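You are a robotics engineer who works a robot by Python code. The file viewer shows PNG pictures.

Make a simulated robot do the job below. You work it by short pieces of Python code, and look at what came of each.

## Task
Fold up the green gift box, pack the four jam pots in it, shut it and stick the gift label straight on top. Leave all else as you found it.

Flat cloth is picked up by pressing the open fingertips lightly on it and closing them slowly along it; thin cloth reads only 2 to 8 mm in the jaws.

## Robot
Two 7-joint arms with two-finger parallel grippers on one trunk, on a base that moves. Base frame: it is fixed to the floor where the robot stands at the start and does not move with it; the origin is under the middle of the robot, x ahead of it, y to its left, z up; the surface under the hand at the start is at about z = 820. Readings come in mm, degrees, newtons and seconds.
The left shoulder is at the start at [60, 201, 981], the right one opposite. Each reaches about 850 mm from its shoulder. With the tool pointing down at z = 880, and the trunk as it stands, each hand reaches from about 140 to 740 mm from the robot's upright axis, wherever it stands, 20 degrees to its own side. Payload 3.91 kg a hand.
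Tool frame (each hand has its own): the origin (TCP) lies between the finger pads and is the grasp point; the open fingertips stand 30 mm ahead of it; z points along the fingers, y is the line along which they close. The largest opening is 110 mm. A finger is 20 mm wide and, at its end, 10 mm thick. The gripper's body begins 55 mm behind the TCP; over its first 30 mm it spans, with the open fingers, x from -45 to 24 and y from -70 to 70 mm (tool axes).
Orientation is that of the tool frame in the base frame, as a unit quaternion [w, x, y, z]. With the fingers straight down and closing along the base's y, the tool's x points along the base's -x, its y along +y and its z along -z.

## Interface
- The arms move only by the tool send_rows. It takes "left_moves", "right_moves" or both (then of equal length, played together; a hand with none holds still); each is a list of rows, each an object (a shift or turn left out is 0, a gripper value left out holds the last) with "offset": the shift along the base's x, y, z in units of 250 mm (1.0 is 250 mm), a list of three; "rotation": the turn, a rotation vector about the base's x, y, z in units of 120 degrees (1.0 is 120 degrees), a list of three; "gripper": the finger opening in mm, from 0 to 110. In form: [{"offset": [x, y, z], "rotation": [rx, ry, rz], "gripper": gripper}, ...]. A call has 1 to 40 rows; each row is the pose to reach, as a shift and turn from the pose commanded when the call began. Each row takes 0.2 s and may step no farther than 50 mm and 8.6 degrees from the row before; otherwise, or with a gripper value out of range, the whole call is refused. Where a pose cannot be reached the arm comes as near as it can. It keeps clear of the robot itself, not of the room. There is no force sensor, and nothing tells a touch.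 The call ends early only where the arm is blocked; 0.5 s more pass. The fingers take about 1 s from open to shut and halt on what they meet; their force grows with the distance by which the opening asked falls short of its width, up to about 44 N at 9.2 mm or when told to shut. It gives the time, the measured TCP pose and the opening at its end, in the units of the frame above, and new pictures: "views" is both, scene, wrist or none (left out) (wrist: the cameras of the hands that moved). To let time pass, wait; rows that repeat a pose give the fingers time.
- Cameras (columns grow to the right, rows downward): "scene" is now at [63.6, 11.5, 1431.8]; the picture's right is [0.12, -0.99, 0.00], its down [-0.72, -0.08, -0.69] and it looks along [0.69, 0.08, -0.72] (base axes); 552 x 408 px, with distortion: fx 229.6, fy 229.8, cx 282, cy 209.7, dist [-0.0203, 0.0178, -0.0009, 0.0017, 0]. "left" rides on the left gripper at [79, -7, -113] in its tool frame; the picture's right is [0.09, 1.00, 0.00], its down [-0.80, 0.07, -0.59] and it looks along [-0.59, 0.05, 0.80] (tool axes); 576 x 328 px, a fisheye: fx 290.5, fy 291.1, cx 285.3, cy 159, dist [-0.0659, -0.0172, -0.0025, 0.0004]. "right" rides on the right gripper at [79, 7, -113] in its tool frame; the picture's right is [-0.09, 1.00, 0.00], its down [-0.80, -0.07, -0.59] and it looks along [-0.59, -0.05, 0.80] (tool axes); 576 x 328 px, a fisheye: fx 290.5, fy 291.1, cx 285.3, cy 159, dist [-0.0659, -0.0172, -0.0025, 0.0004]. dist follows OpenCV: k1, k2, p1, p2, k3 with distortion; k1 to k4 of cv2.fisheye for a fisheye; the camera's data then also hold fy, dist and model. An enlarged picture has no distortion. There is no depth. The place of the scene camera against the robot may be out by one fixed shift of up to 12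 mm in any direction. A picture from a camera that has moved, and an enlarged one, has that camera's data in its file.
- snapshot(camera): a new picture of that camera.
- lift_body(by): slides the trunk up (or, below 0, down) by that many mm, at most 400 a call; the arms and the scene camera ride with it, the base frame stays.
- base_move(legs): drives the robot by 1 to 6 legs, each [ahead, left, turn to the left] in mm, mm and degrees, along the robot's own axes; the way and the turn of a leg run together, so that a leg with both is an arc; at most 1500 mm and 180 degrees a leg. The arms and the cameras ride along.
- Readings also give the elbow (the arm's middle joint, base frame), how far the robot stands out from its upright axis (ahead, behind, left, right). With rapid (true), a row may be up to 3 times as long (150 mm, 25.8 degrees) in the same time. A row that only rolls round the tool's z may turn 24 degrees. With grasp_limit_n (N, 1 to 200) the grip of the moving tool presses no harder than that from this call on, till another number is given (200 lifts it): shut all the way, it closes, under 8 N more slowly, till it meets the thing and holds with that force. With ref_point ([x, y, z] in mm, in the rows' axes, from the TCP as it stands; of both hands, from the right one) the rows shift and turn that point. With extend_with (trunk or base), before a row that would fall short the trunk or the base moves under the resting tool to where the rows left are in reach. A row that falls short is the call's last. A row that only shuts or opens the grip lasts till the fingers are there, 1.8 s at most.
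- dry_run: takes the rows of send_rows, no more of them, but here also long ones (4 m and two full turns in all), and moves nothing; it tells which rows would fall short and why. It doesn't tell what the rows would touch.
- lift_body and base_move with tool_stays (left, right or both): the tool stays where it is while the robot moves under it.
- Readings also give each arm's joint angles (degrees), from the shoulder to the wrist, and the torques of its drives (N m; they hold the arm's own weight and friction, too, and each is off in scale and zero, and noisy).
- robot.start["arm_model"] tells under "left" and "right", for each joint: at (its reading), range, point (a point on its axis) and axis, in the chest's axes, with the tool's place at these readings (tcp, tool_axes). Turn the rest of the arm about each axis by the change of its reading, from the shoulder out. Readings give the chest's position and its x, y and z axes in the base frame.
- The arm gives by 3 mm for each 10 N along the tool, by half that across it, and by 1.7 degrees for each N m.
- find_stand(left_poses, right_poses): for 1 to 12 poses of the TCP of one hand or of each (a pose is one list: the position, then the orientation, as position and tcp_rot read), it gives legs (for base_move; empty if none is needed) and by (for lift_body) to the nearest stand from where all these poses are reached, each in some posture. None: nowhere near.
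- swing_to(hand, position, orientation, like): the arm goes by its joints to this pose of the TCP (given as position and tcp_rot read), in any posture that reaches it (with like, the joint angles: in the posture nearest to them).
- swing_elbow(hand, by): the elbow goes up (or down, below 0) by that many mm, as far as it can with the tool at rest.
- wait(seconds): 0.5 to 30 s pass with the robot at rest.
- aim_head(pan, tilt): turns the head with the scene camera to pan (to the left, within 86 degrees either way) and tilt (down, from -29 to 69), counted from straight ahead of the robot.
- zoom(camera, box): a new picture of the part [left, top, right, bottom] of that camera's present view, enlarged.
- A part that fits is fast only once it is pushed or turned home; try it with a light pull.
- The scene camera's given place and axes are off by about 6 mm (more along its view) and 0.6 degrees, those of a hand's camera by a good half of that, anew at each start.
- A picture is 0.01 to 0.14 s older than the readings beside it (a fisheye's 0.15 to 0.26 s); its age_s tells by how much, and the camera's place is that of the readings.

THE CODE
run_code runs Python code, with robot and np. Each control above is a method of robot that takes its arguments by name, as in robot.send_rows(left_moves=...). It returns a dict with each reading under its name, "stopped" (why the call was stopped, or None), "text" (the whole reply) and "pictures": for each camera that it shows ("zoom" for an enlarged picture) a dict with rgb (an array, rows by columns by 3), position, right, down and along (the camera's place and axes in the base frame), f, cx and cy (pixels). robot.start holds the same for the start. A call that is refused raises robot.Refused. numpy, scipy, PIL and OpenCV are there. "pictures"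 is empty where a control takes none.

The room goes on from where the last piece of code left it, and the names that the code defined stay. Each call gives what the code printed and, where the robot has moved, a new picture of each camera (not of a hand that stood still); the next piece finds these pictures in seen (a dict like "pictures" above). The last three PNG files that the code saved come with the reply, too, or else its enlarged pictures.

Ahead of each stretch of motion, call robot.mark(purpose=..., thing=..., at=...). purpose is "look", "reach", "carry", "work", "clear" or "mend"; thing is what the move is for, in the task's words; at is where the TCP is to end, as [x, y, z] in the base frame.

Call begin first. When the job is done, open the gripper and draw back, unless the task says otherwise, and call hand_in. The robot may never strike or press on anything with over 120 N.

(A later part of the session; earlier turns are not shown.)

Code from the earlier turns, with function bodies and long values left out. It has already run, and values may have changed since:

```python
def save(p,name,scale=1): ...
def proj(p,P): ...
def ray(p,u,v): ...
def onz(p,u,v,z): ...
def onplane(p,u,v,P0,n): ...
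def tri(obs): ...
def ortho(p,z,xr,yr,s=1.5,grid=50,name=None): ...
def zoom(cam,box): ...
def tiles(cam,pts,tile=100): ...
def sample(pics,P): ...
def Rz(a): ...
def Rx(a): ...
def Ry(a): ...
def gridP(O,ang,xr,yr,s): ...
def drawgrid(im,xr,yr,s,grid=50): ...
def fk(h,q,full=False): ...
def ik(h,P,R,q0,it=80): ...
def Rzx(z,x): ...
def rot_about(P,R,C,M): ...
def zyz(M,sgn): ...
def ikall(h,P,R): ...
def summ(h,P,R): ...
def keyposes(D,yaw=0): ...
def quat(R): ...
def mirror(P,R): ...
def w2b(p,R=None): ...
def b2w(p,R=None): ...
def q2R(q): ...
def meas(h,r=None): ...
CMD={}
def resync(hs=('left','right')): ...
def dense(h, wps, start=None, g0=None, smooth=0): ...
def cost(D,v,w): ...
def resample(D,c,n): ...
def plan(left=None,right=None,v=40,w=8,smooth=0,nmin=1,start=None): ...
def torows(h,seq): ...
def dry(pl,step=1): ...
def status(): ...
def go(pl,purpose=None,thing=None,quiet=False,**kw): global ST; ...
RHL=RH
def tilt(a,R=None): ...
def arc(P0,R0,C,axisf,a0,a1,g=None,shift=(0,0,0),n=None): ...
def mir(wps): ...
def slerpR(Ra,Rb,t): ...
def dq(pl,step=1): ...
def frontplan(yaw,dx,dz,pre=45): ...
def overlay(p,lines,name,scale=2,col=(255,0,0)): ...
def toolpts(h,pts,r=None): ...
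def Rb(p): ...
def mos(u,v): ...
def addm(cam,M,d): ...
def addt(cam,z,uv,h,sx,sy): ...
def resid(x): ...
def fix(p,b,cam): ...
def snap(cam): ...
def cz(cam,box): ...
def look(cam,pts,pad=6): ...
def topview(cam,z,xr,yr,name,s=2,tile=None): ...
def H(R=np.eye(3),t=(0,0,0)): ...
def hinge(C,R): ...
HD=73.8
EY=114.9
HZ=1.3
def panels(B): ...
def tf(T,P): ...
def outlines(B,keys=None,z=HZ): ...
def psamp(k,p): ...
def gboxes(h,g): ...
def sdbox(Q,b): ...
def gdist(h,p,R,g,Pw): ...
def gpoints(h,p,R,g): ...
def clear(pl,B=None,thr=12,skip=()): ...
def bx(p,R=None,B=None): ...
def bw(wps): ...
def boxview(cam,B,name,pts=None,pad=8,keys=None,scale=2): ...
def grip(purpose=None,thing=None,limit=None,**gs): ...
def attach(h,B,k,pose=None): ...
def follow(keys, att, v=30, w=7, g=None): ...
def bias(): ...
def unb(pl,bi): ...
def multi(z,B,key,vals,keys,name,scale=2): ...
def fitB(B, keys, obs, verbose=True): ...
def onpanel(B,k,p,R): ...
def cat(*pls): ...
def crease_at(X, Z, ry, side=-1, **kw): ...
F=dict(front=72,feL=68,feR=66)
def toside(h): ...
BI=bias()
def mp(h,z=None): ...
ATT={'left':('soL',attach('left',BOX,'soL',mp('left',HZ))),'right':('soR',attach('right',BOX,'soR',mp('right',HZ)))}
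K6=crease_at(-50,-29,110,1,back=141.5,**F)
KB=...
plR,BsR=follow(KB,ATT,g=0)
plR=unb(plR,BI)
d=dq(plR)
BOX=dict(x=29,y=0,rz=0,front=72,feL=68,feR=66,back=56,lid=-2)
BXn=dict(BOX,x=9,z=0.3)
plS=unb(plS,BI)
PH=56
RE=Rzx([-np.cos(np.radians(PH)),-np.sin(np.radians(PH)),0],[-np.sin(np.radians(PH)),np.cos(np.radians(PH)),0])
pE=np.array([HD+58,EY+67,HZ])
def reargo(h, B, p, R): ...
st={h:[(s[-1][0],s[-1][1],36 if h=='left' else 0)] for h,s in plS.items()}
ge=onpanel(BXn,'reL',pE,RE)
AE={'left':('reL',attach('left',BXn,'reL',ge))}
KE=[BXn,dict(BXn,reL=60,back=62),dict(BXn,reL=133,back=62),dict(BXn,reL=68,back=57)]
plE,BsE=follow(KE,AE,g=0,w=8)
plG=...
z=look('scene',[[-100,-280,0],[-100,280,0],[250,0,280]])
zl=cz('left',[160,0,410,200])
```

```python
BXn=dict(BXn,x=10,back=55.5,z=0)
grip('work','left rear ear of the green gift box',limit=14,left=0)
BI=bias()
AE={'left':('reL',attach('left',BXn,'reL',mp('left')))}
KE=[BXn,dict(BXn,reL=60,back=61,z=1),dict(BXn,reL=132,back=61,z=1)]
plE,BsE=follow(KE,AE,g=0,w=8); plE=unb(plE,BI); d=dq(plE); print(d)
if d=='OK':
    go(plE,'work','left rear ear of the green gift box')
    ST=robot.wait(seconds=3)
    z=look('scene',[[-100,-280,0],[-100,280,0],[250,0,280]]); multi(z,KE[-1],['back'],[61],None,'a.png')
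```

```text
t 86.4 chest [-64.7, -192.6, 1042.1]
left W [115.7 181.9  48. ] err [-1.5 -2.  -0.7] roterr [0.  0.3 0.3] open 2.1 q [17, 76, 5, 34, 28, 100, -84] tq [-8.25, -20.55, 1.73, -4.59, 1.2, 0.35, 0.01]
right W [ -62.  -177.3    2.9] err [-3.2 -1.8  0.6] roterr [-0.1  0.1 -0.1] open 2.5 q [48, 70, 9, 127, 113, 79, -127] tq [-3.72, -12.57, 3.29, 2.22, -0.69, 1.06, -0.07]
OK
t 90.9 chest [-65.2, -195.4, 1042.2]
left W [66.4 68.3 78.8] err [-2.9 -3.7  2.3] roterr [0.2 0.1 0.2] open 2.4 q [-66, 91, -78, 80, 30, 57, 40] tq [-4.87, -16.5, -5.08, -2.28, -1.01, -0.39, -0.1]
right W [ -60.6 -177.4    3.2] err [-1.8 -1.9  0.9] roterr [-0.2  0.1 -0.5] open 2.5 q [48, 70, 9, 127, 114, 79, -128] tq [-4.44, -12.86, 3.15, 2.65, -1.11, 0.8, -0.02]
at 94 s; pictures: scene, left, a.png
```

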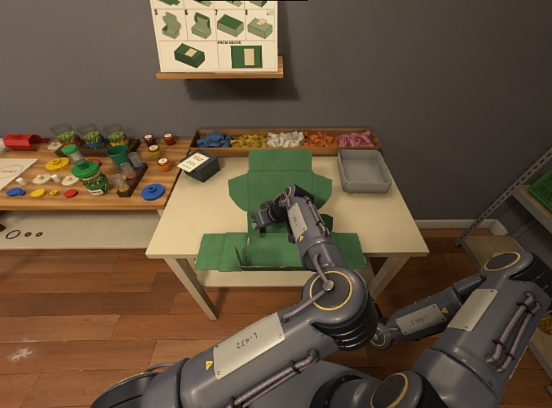

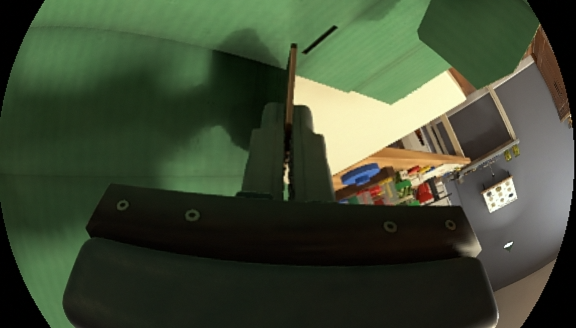

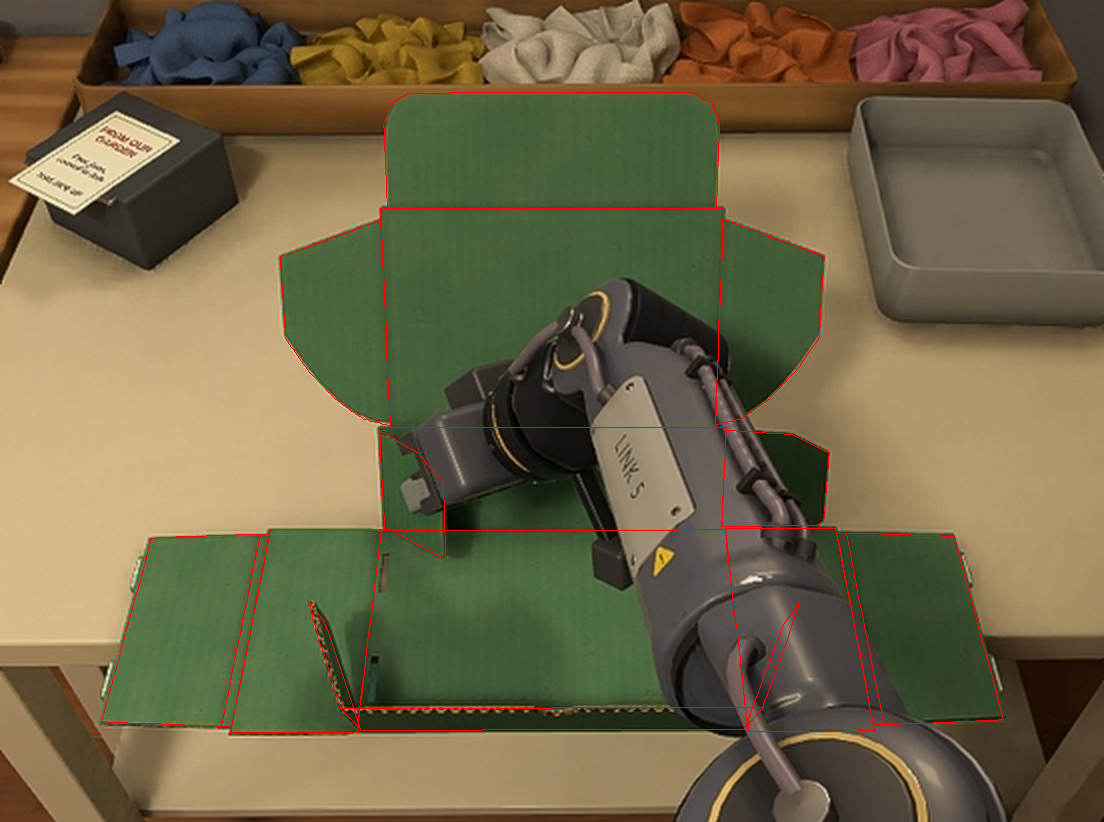

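```python
B6=dict(BXn,reL=68,back=57)
plE,BsE=follow([KE[-1],B6],AE,g=0,w=8); plE=unb(plE,BI)
go(plE,'work','left rear ear of the green gift box',quiet=True)
grip('clear','left rear ear of the green gift box',left=34)
iB=np.array([-66,246,HZ]); RY2=Rz(-22)@RHL
def toinner(h,B):
    p,R=CMD[h]
    if h=='right': p,R=mirror(p,R)
    t=bx(iB,RY2,dict(B,y=B['y'] if h=='left' else -B['y'],rz=B['rz'] if h=='left' else -B['rz'])); c=np.array([2,2 if h=='left' else -.5,0])
    w=[(p-42*R[:,2],R,34),([-25,235,130],slerpR(R,RY2,.35),36),([-100,268,60],slerpR(R,RY2,.8),36),(t[0]-54*RY2[:,2]+c,t[1],36)],[(t[0]+c,t[1],30)]
    return [mir(x) for x in w] if h=='right' else w
w1,w2=toinner('left',B6)
pl=plan(left=w1,smooth=8,w=8.2); pl=plan(left=w2,v=20,start=pl); clear(pl,B6); print(dq(pl))
AS={'left':('siL',attach('left',B6,'siL',bx(iB,RY2,B6)))}
plU,BsU=follow([B6,dict(B6,soL=105,feL=110,reL=100)],AS,g=0); print(dq(cat(pl,plU)))
boxview('scene',B6,'a.png',pts=[[-100,-280,0],[-100,280,0],[250,0,280]]);
```

```text
t 97.2 chest [-64.8, -193.3, 1040.2]
left W [ 60.9 139.1  83. ] err [-3.1 -2.8 -0.3] roterr [0.2 0.2 0.2] open 33.5 q [-23, 39, -28, 101, 35, 26, -46] tq [-6.08, -11.87, 0.21, -5.13, 0.2, -0.1, 0.03]
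right W [ -60.6 -177.3    3.3] err [-1.8 -1.8  1. ] roterr [-0.2  0.1  0.1] open 2.5 q [48, 70, 9, 127, 113, 79, -127] tq [-3.72, -13.05, 3.31, 2.42, -0.7, 1.08, -0.09]
clear(16 rows): left-f+-siL 12.0@11
OK
OK
at 97 s; pictures: scene, left, a.png
```

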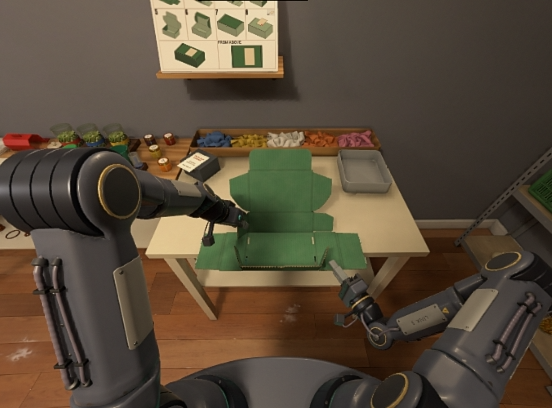

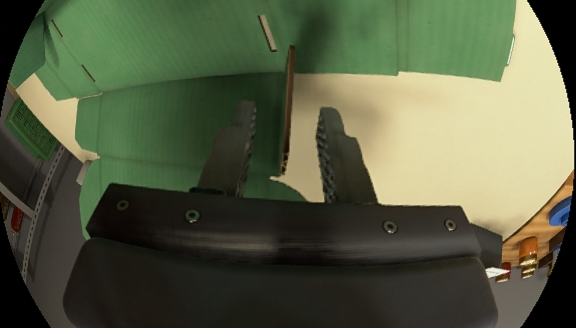

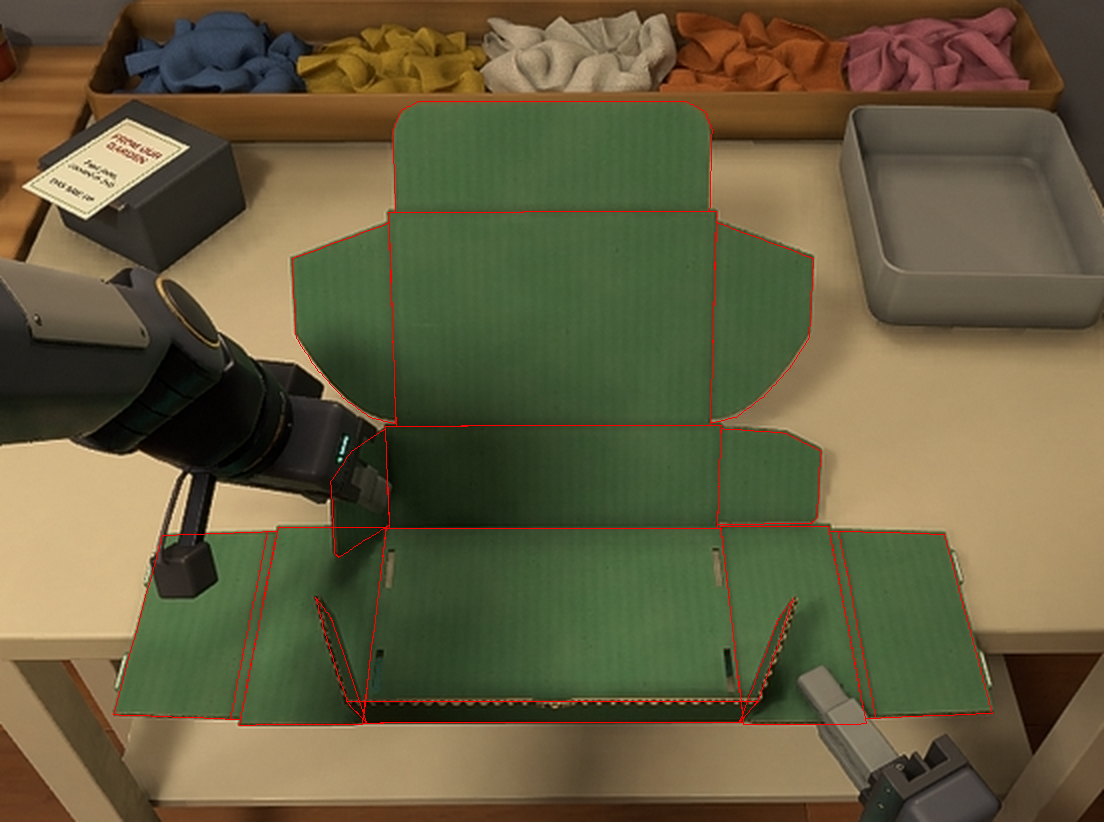

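```python
go(pl,'reach','left side wall of the green gift box',quiet=True)
grip(limit=20,left=0)
grip('reach','right rear ear of the green gift box',right=36)
B6=dict(B6,back=55.5)
p,R=mirror(*CMD['right'])
ws=reargo('right',B6,p,R); ws[0]=(ws[0][0]-8*CMD['right'][1][:,2],)+ws[0][1:]; ws[1]=(ws[1][0]-8*CMD['right'][1][:,2],)+ws[1][1:]
plG=plan(right=[(w[0]+np.array([2,1,0.]) if i>2 else w[0],)+tuple(w[1:]) for i,w in enumerate(ws)],smooth=6,w=8.2); clear(plG,B6); d=dq(plG); print(d)
if d=='OK':
    go(plG,'reach','right rear ear of the green gift box')
    boxview('scene',B6,'a.png',pts=[[-100,-280,0],[-100,280,0],[250,0,280]]);
    zr=cz('right',[160,0,410,200]); multi(zr,B6,['back'],[52,56,60],['back','reR','base'],'b.png',1)
```

```text
t 103.7 chest [-64.7, -192.9, 1041.7]
left W [-55.5 245.6   2.2] err [-1.5 -2.4  0.9] roterr [-0.2  0.2  0. ] open 2.5 q [45, 64, -2, 124, 114, 88, -116] tq [-5.03, -13.1, 2.02, 3.16, -1.17, 0.53, 0.04]
right W [ -61.2 -177.6    2.7] err [-2.4 -2.1  0.4] roterr [-0.1  0.  -0.2] open 2.5 q [48, 70, 9, 127, 113, 79, -127] tq [-4.02, -12.24, 3.58, 2.71, -0.97, 0.88, -0.08]
t 104.7 chest [-64.7, -192.9, 1041.7]
left W [-55.1 245.6   3.6] err [-1.1 -2.4  2.3] roterr [-0.2  0.4  0. ] open 2.5 q [45, 64, -2, 125, 114, 88, -116] tq [-4.31, -12.77, 1.87, 2.38, -0.83, 0.69, 0.03]
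right W [ -60.5 -175.9    2.2] err [-1.7 -0.4 -0.1] roterr [-0.1  0.  -0.2] open 36.4 q [48, 70, 9, 127, 113, 79, -127] tq [-3.2, -12.52, 2.76, 2.75, -0.7, 0.92, -0.02]
clear(15 rows): right-f--soR 11.0@1
OK
t 108.2 chest [-64.8, -191.8, 1041.0]
left W [-55.1 246.1   3.4] err [-1.1 -1.9  2.1] roterr [-0.2  0.4 -0. ] open 2.5 q [45, 64, -2, 125, 114, 88, -116] tq [-4.27, -13.44, 1.82, 2.66, -0.73, 0.69, -0.01]
right W [  65.7 -138.9   84.7] err [-1.8  0.1  0.4] roterr [ 0.  -0.   0.1] open 34.2 q [-12, 38, -14, 99, 15, 26, -30] tq [-4.49, -13.28, 2.14, -4.47, 0.28, -0.37, -0.12]
at 108 s; pictures: scene, right, left, a.png, b.png
```

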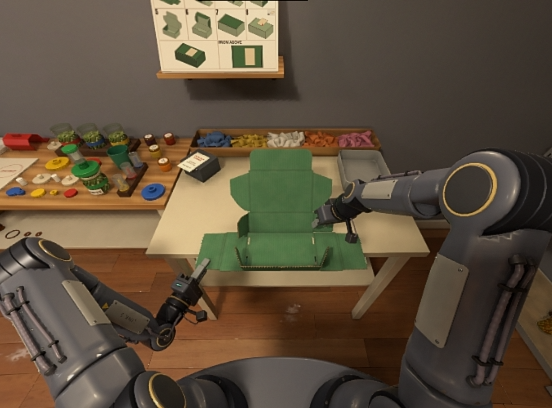

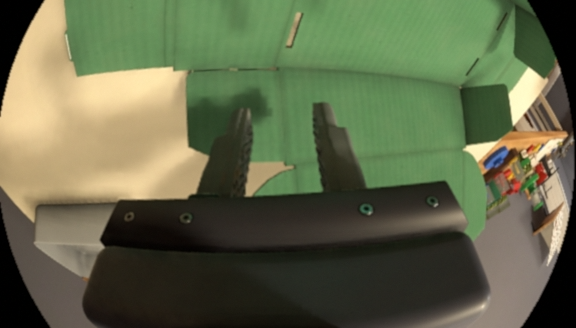

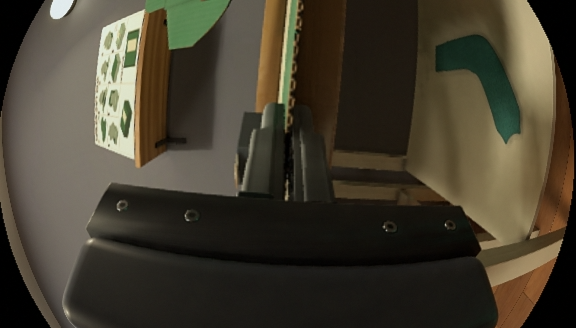

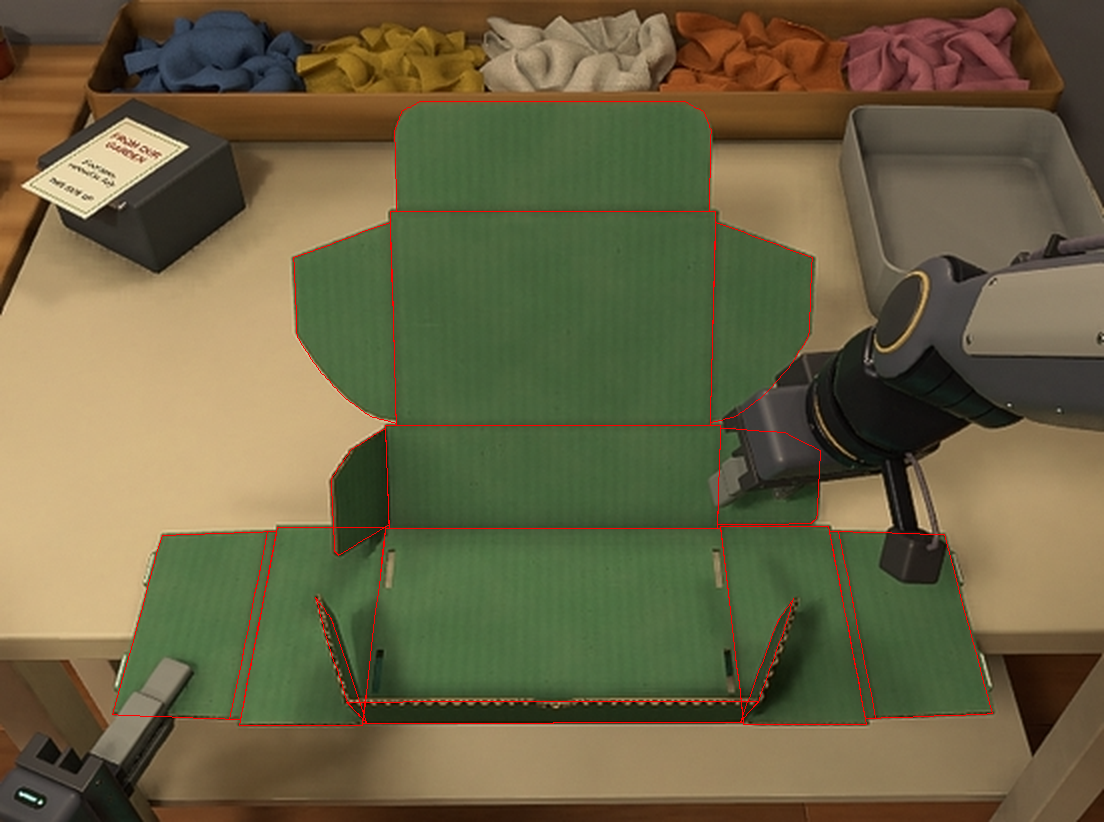

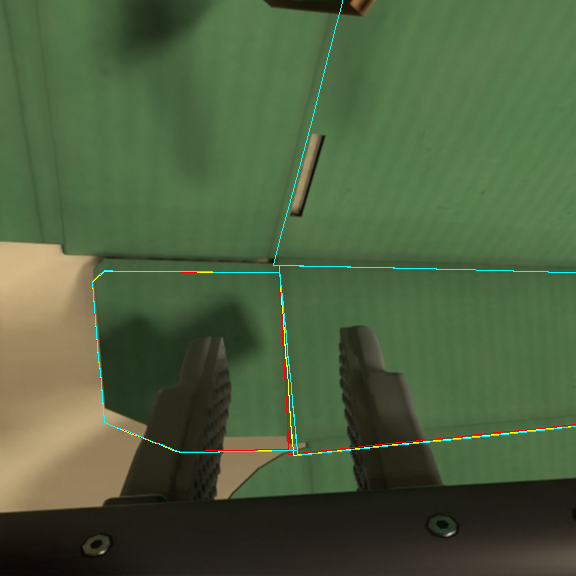

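```python
ge=onpanel(B6,'reR',*mirror(pE,RE)); c=np.array([2,1,0.])
p,R=CMD['right']
pl=plan(right=[([80,-205,100],slerpR(R,ge[1],.55),40),(ge[0]-42*ge[1][:,2]+c,ge[1],40),(ge[0]+c,ge[1],34)],smooth=5,w=8.2); clear(pl,B6); d=dq(pl); print(d)
AE={'right':('reR',attach('right',B6,'reR',ge))}
KE=[B6,dict(B6,reR=60,back=61,z=1),dict(B6,reR=132,back=61,z=1)]
plE,BsE=follow(KE,AE,g=0,w=8); clear(plE,lambda i:BsE[i],skip=('reR',)); print(dq(cat(pl,plE)))
```

```text
clear(10 rows): right-f--reR 9.4@6
OK
clear(17 rows): all > 12
OK
at 108 s; pictures: scene
```

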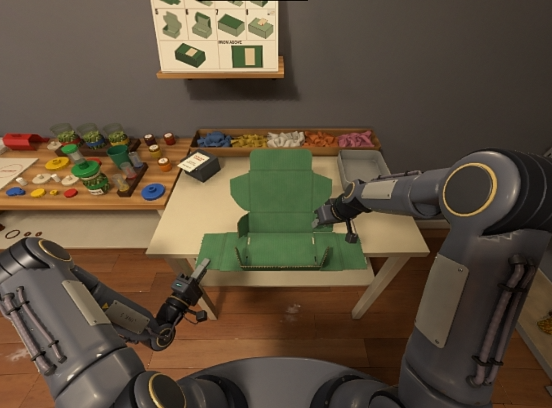

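```python
go(pl,'reach','right rear ear of the green gift box')
zr=cz('right',[160,0,410,200]); multi(zr,B6,['back'],[52,56,60],['back','reR','base'],'b.png',1)
```

```text
t 110.9 chest [-64.4, -192.1, 1041.0]
left W [-55.  245.8   3.5] err [-1.  -2.2  2.2] roterr [-0.1  0.4  0.1] open 2.5 q [45, 64, -2, 125, 114, 88, -116] tq [-4.45, -13.11, 1.86, 2.34, -0.77, 0.69, 0.03]
right W [ 117.5 -183.1   47.4] err [-1.1 -2.2 -1.7] roterr [ 0.6 -0.2  0.1] open 34.0 q [20, 78, 15, 31, 19, 102, -81] tq [-7.31, -20.61, 2.48, -4.05, 0.87, 0.39, 0.01]
at 111 s; pictures: scene, right, b.png
```

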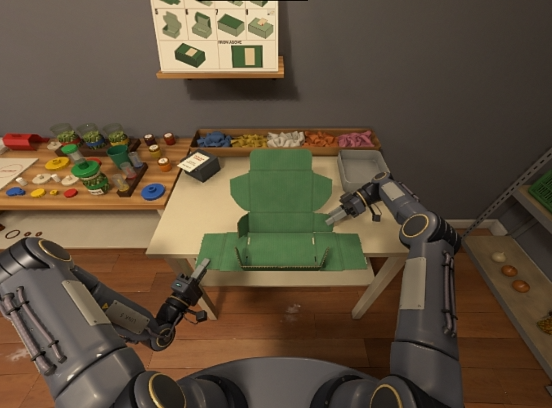

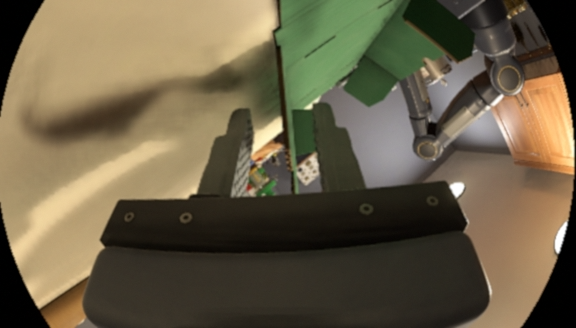

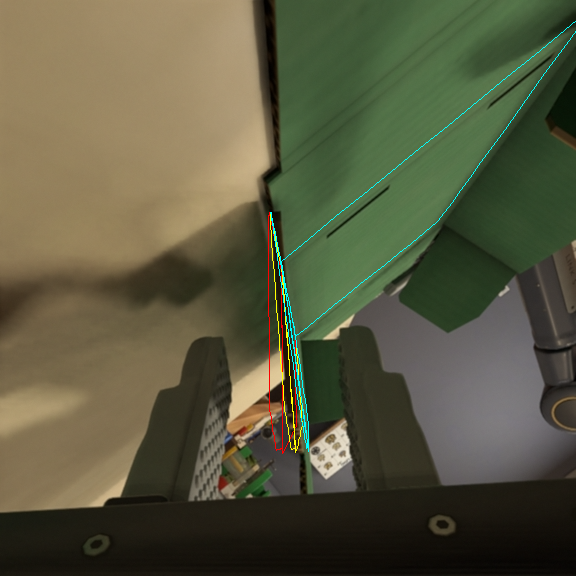

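```python
grip('work','right rear ear of the green gift box',limit=14,right=0)
BI=bias()
AE={'right':('reR',attach('right',B6,'reR',mp('right')))}
plE,BsE=follow(KE,AE,g=0,w=8); plE=unb(plE,BI); d=dq(plE); print(d)
if d=='OK' and go(plE,'work','right rear ear of the green gift box'):
    ST=robot.wait(seconds=2.5)
    boxview('scene',KE[-1],'a.png',pts=[[-100,-280,0],[-100,280,0],[250,0,280]]);
    B7=dict(B6,reR=68,back=57)
    plE,BsE=follow([KE[-1],B7],AE,g=0,w=8)
    go(unb(plE,BI),quiet=True)
    grip('clear','right rear ear of the green gift box',right=34)
    w1,w2=toinner('right',B7)
    pl=plan(right=w1,smooth=8,w=8.2); pl=plan(right=w2,v=20,start=pl); clear(pl,B7); print(dq(pl))
    boxview('scene',B7,'b.png',pts=[[-100,-280,0],[-100,280,0],[250,0,280]]);
```

```text
t 113.3 chest [-64.5, -192.1, 1041.0]
left W [-54.9 245.8   3.4] err [-0.9 -2.2  2.1] roterr [-0.2  0.5  0.1] open 2.5 q [45, 64, -2, 125, 114, 88, -116] tq [-4.39, -13.68, 1.59, 2.65, -1.02, 0.62, 0.06]
right W [ 118.3 -181.6   49.1] err [-0.3 -0.7  0. ] roterr [0.2 0.1 0.2] open 1.9 q [19, 78, 15, 30, 19, 102, -81] tq [-6.79, -19.1, 1.66, -4.54, 0.58, 0.05, 0.01]
OK
t 117.1 chest [-65.8, -190.3, 1041.4]
left W [-55.  247.    3.6] err [-1.  -1.   2.3] roterr [-0.3  0.4  0.4] open 2.5 q [45, 64, -2, 125, 114, 88, -116] tq [-5.38, -12.48, 2.26, 3.03, -1.51, 0.59, 0.0]
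right W [ 68.2 -70.6  77.1] err [-0.3 -0.1 -1.3] roterr [-0.4  0.2  0. ] open 2.9 q [-65, 87, -74, 80, 25, 55, 43] tq [-5.65, -16.28, -4.95, -3.74, -0.3, -0.18, -0.09]
t 123.2 chest [-64.4, -191.9, 1040.6]
left W [-55.1 245.8   2.8] err [-1.1 -2.2  1.5] roterr [-0.2  0.4 -0. ] open 2.5 q [45, 64, -2, 125, 114, 88, -116] tq [-4.13, -12.87, 1.7, 2.42, -0.87, 0.73, 0.01]
right W [  62.  -141.2   85.2] err [-2.7 -0.8  1. ] roterr [-0.1 -0.  -0.1] open 33.6 q [-16, 38, -20, 100, 25, 25, -38] tq [-4.66, -12.4, 1.14, -4.93, 0.13, -0.19, -0.06]
clear(16 rows): right-f--siR 11.9@11
OK
at 123 s; pictures: scene, right, a.png, b.png
```

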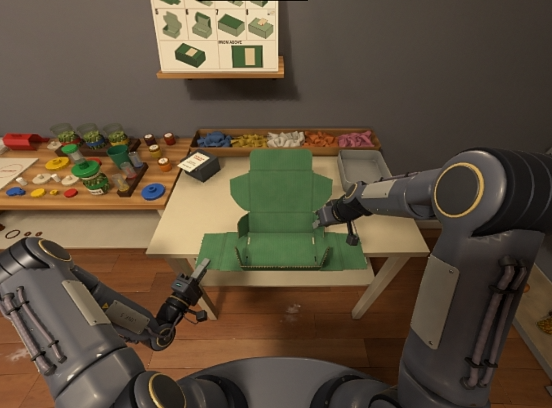

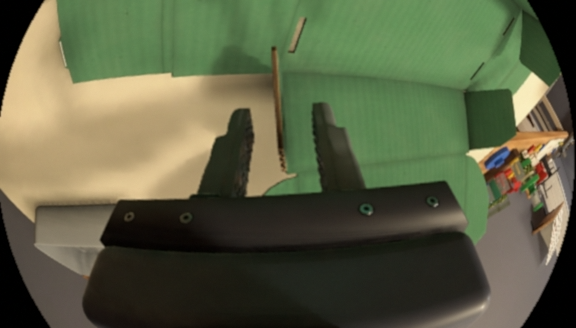

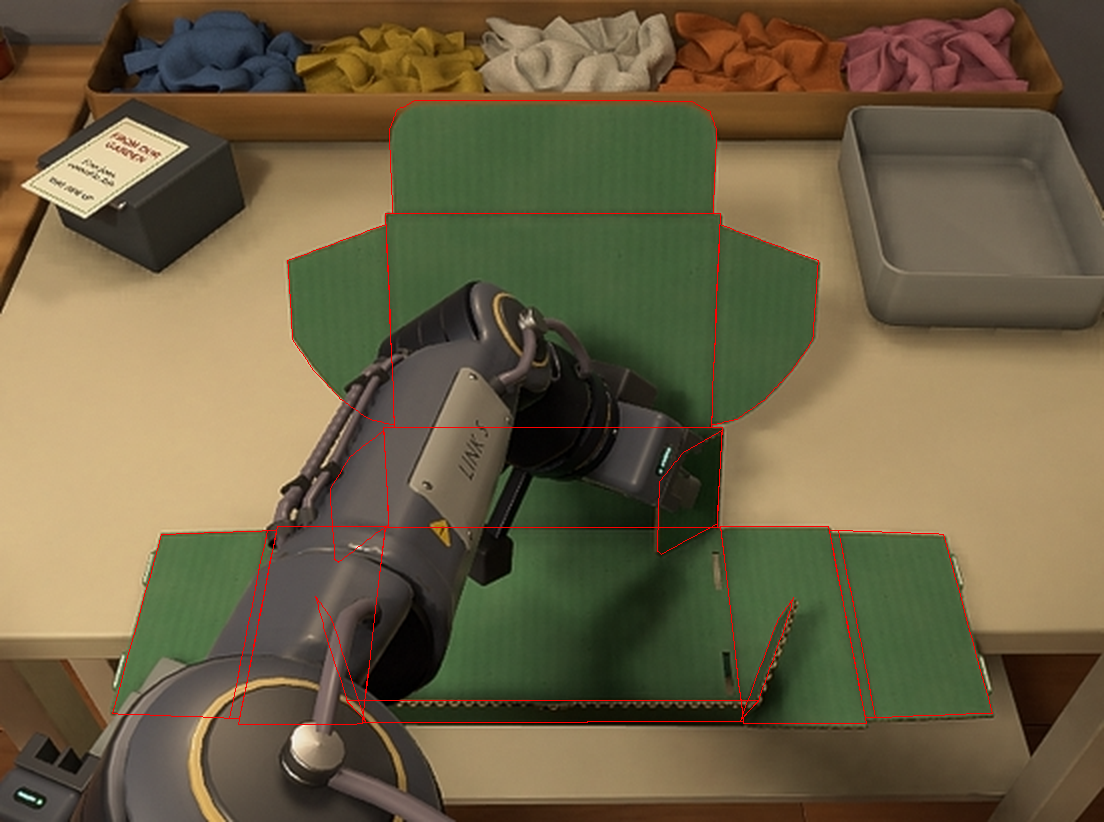

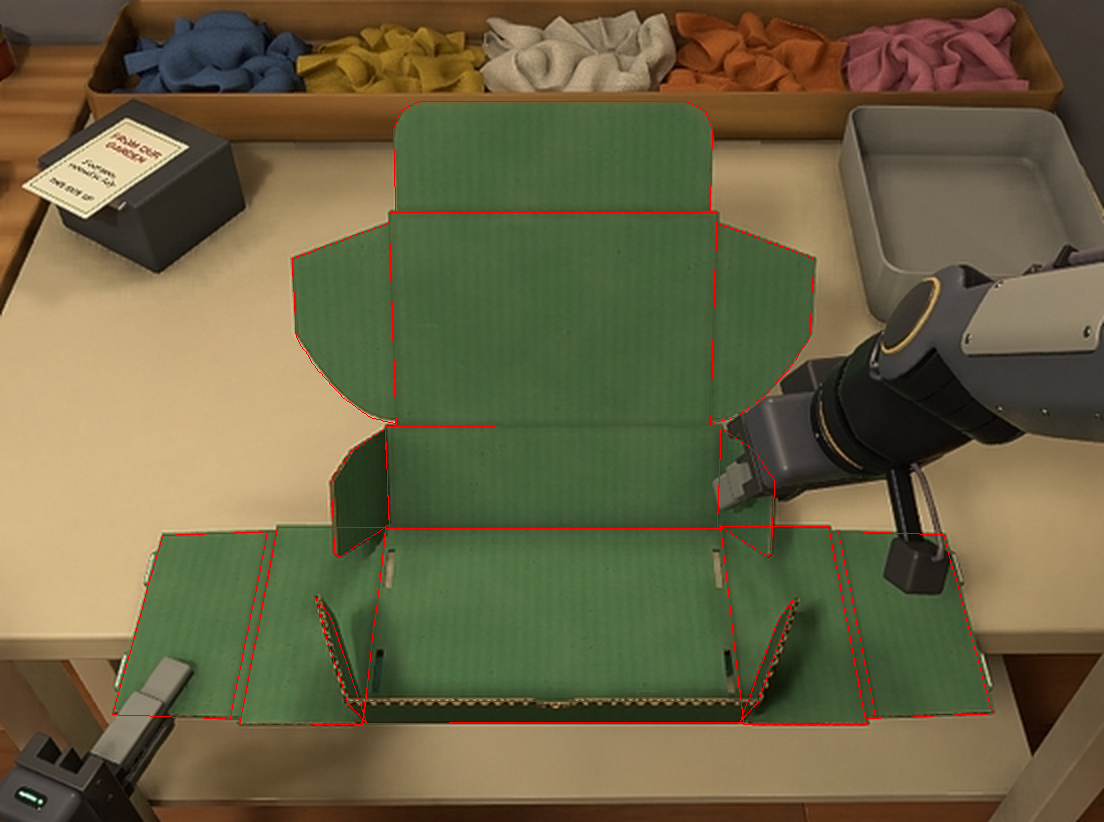

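```python
go(pl,'reach','right side wall of the green gift box',quiet=True)
grip(limit=20,left=0,right=0)
B7=dict(B7,back=56,x=10)
BI=bias()
AS={'left':('siL',attach('left',B7,'siL',mp('left',HZ+1))),'right':('siR',attach('right',B7,'siR',mp('right',HZ)))}
def sides(B,l,r,**kw):
    e=lambda a:max(68,min(112,68+(a-45)*0.5+max(0,a-90)*1))
    return dict(B,soL=l,soR=r,feL=e(l),reL=e(l),feR=e(r),reR=e(r),**kw)
KU=[B7,sides(B7,45,45,x=35,z=1),sides(B7,90,90,x=58,z=1),sides(B7,103,103,x=62,z=1)]
plU,BsU=follow(KU,AS,g=0,v=30); clear(plU,lambda i:BsU[i],skip=('siL','siR')); plU=unb(plU,BI); print(dq(plU))
boxview('scene',B7,'b.png',pts=[[-100,-280,0],[-100,280,0],[250,0,280]]);
```

```text
t 128.6 chest [-64.6, -192.6, 1041.0]
left W [-54.8 245.6   3.7] err [-0.8 -2.4  2.4] roterr [-0.1  0.4 -0.1] open 2.5 q [45, 64, -2, 124, 114, 88, -116] tq [-4.14, -12.71, 1.73, 2.29, -0.81, 0.79, 0.03]
right W [ -55.  -245.8    3.2] err [-1.  -0.3  1.9] roterr [-0.1  0.1 -0.3] open 2.4 q [54, 65, 7, 124, 110, 80, -120] tq [-3.55, -13.78, 2.72, 2.21, -0.54, 0.94, -0.04]
clear(15 rows): all > 12
OK
at 129 s; pictures: scene, right, b.png
```

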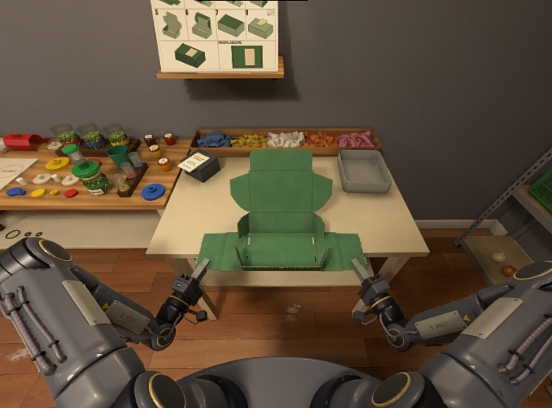

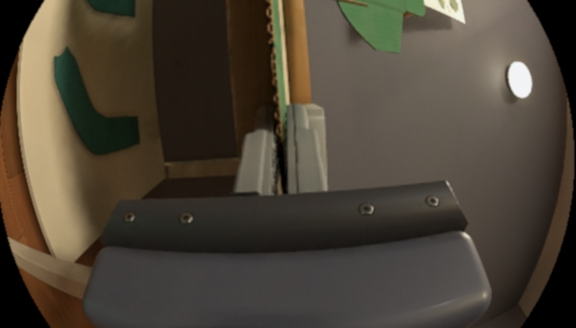

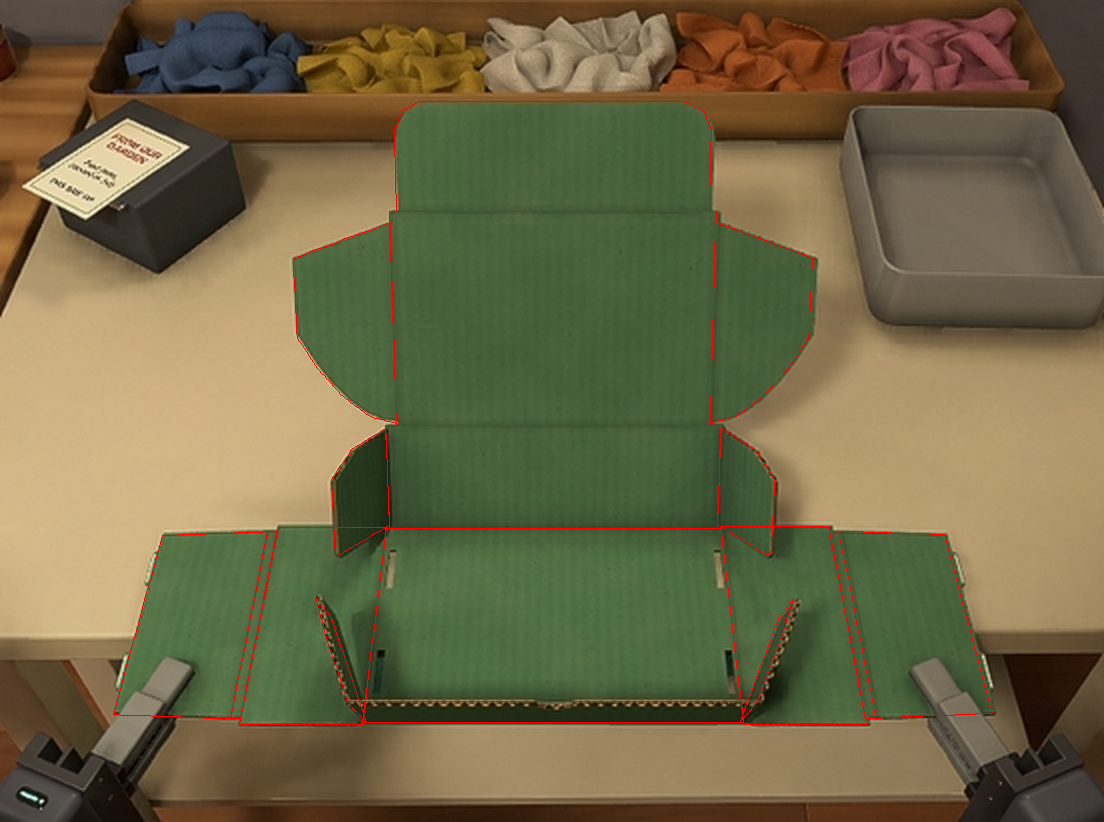

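```python
plU,BsU=follow(KU[:3],AS,g=0,v=26); plU=unb(plU,BI)
go(plU,'work','side walls of the green gift box')
boxview('scene',KU[2],'a.png',pts=[[-50,-200,0],[-50,200,0],[250,0,280]]);
zl=cz('left',[130,0,440,200]); multi(zl,KU[2],['back'],[56],None,'b.png',2)
```

```text
t 136.0 chest [-64.8, -193.1, 1041.7]
left W [ -9.2 116.2 132.5] err [-3.2 -2.5  4.4] roterr [-0.3 -0.6  0.4] open 2.5 q [43, 88, 77, 137, 14, -99, -97] tq [-3.83, -9.34, 1.95, 0.24, 1.07, 0.26, 0.03]
right W [  -7.5 -120.8  128.9] err [-1.5 -3.8  0.1] roterr [-0.5 -0.3 -0.1] open 2.5 q [45, 91, 78, 138, 12, -98, -101] tq [-4.48, -10.77, 4.81, 0.81, -0.65, 0.68, 0.11]
at 136 s; pictures: scene, right, left, a.png, b.png
```

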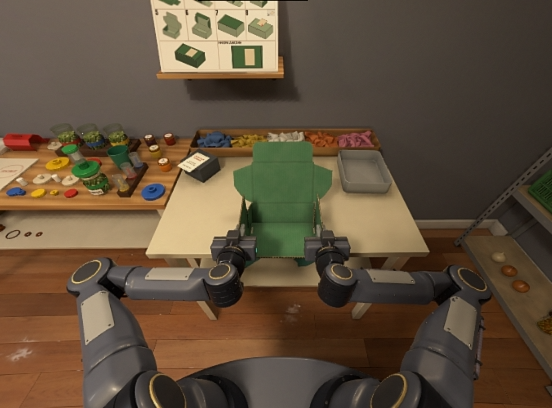

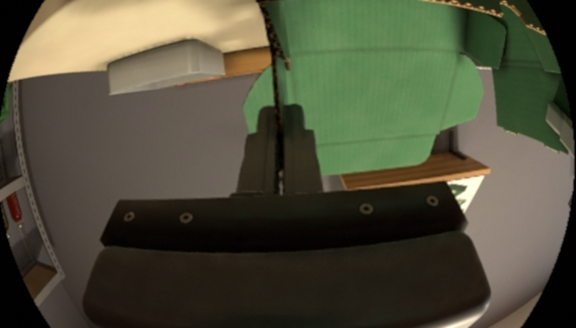

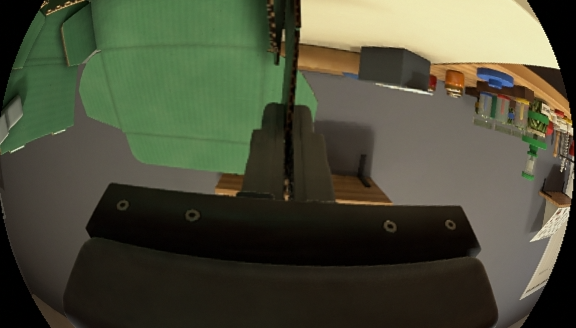

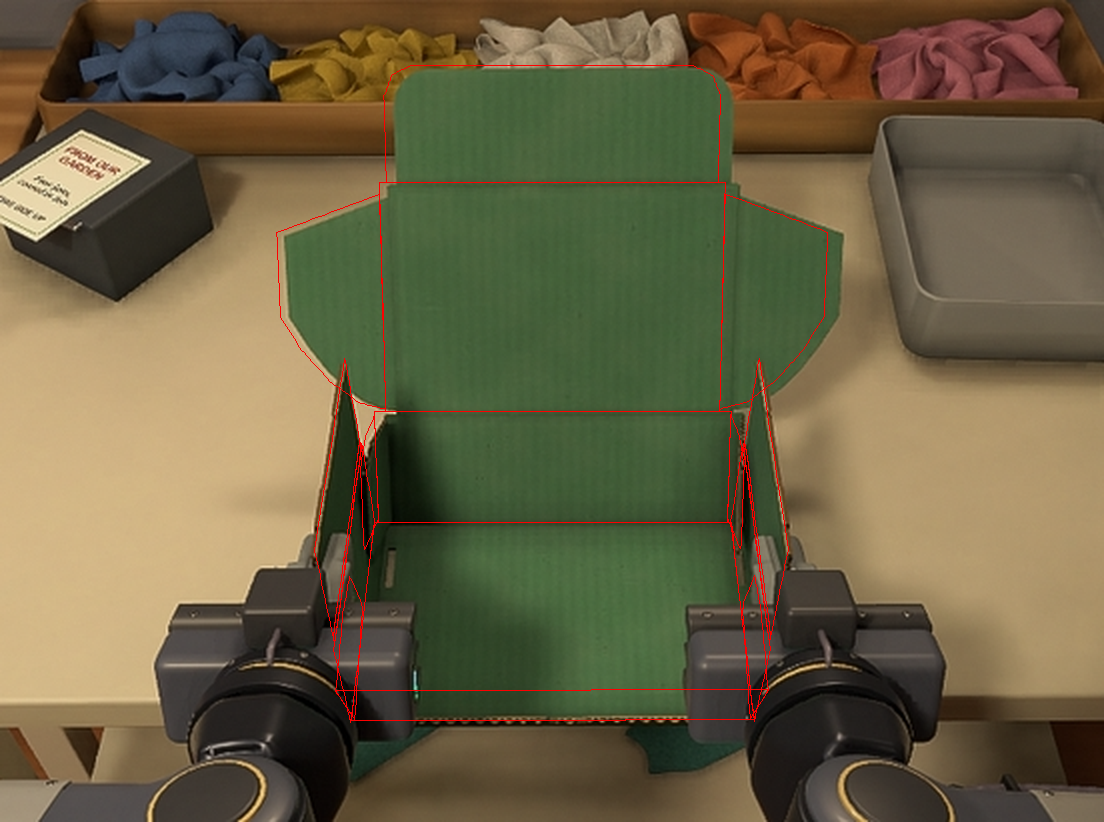

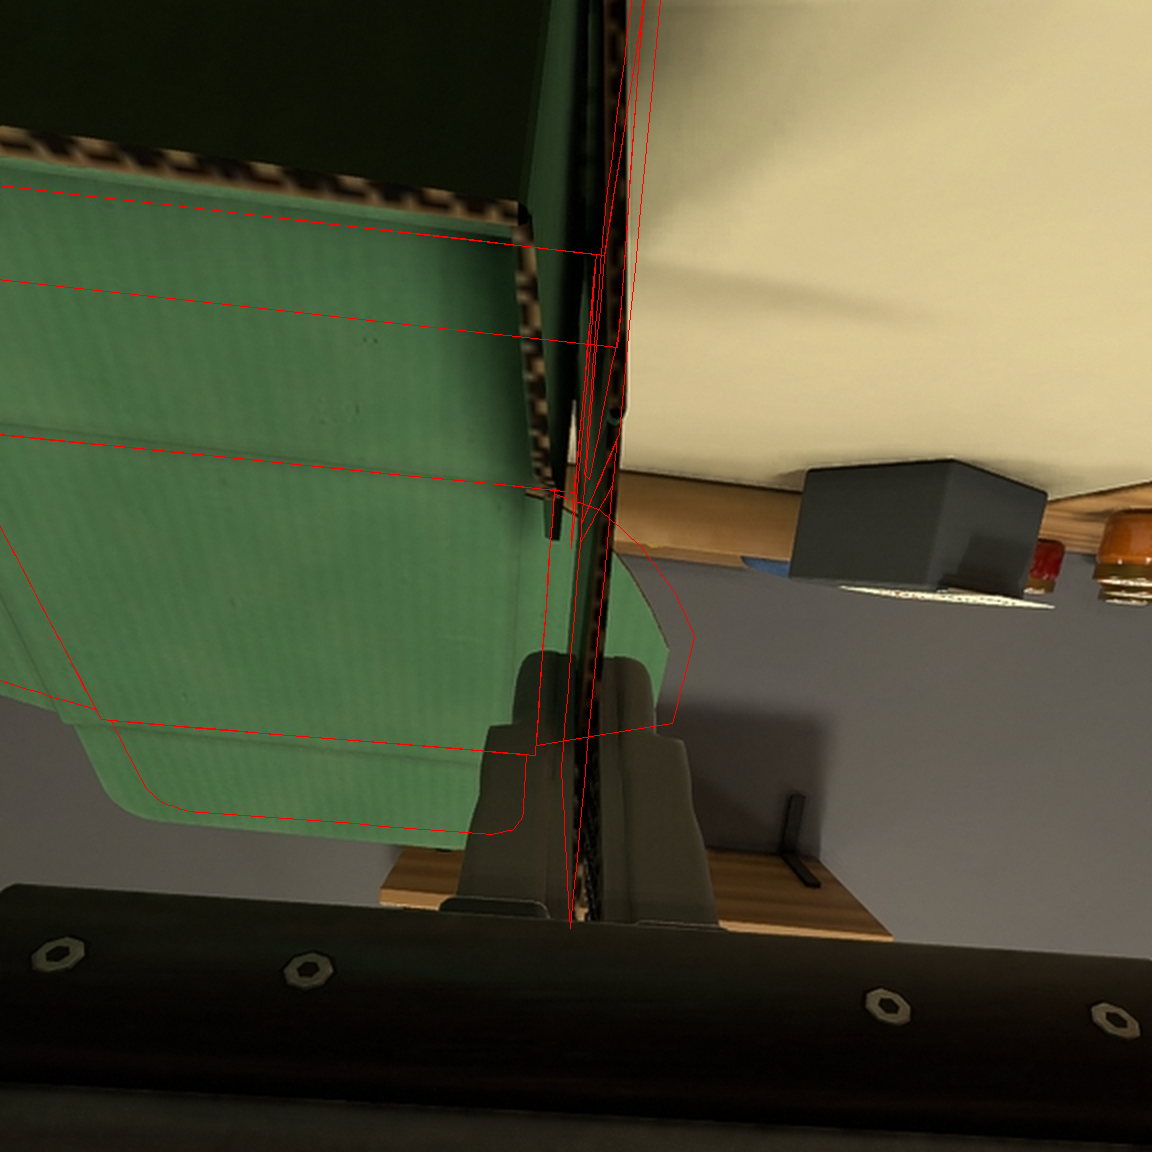

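```python
K3=sides(B7,101,101,x=60,z=3,y=0)
plU,BsU=follow([KU[2],K3],AS,g=0,v=12); plU=unb(plU,BI); print(dq(plU))
go(plU,'work','side walls of the green gift box')
ST=robot.wait(seconds=1.5)
boxview('scene',K3,'a.png',pts=[[-50,-200,0],[-50,200,0],[250,0,280]]);
K4=sides(B7,60,45,x=62,z=1.5)
plU,BsU=follow([K3,K4],AS,g=0,v=26); plU=unb(plU,BI); d=dq(plU); print(d)
if d=='OK':
    go(plU,'work','side walls of the green gift box')
    boxview('scene',K4,'b.png',pts=[[-50,-240,0],[-50,240,0],[250,0,280]]);
```

```text
OK
t 137.2 chest [-64.4, -193.3, 1039.1]
left W [ -7.7  92.1 131.5] err [-3.7 -2.3  3.9] roterr [ 0.  -0.7  0.3] open 2.5 q [33, 86, 73, 134, 15, -107, -100] tq [-4.31, -9.18, 2.41, 0.91, 0.94, 0.18, 0.09]
right W [ -6.6 -95.5 130.1] err [-2.6 -2.9  1.6] roterr [-0.6 -0.4 -0. ] open 2.3 q [35, 89, 75, 134, 13, -106, -105] tq [-5.84, -11.55, 4.79, 0.57, -0.86, 0.87, 0.18]
OK
t 141.7 chest [-66.0, -192.5, 1039.9]
left W [ -4.2 181.3 114.8] err [-2.2 -1.7  2.8] roterr [-0.1 -0.5  0.4] open 2.5 q [71, 96, 84, 139, 15, -66, -90] tq [-3.81, -8.36, 1.88, 2.43, 0.65, 0.37, 0.1]
right W [  -5.2 -210.6   92.4] err [-3.2 -2.7  0.7] roterr [ 0.1 -0.5 -0.3] open 2.3 q [85, 102, 84, 136, 18, -47, -89] tq [-3.33, -8.53, 2.57, 3.57, 0.24, 0.65, 0.0]
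at 142 s; pictures: scene, right, left, a.png, b.png
```

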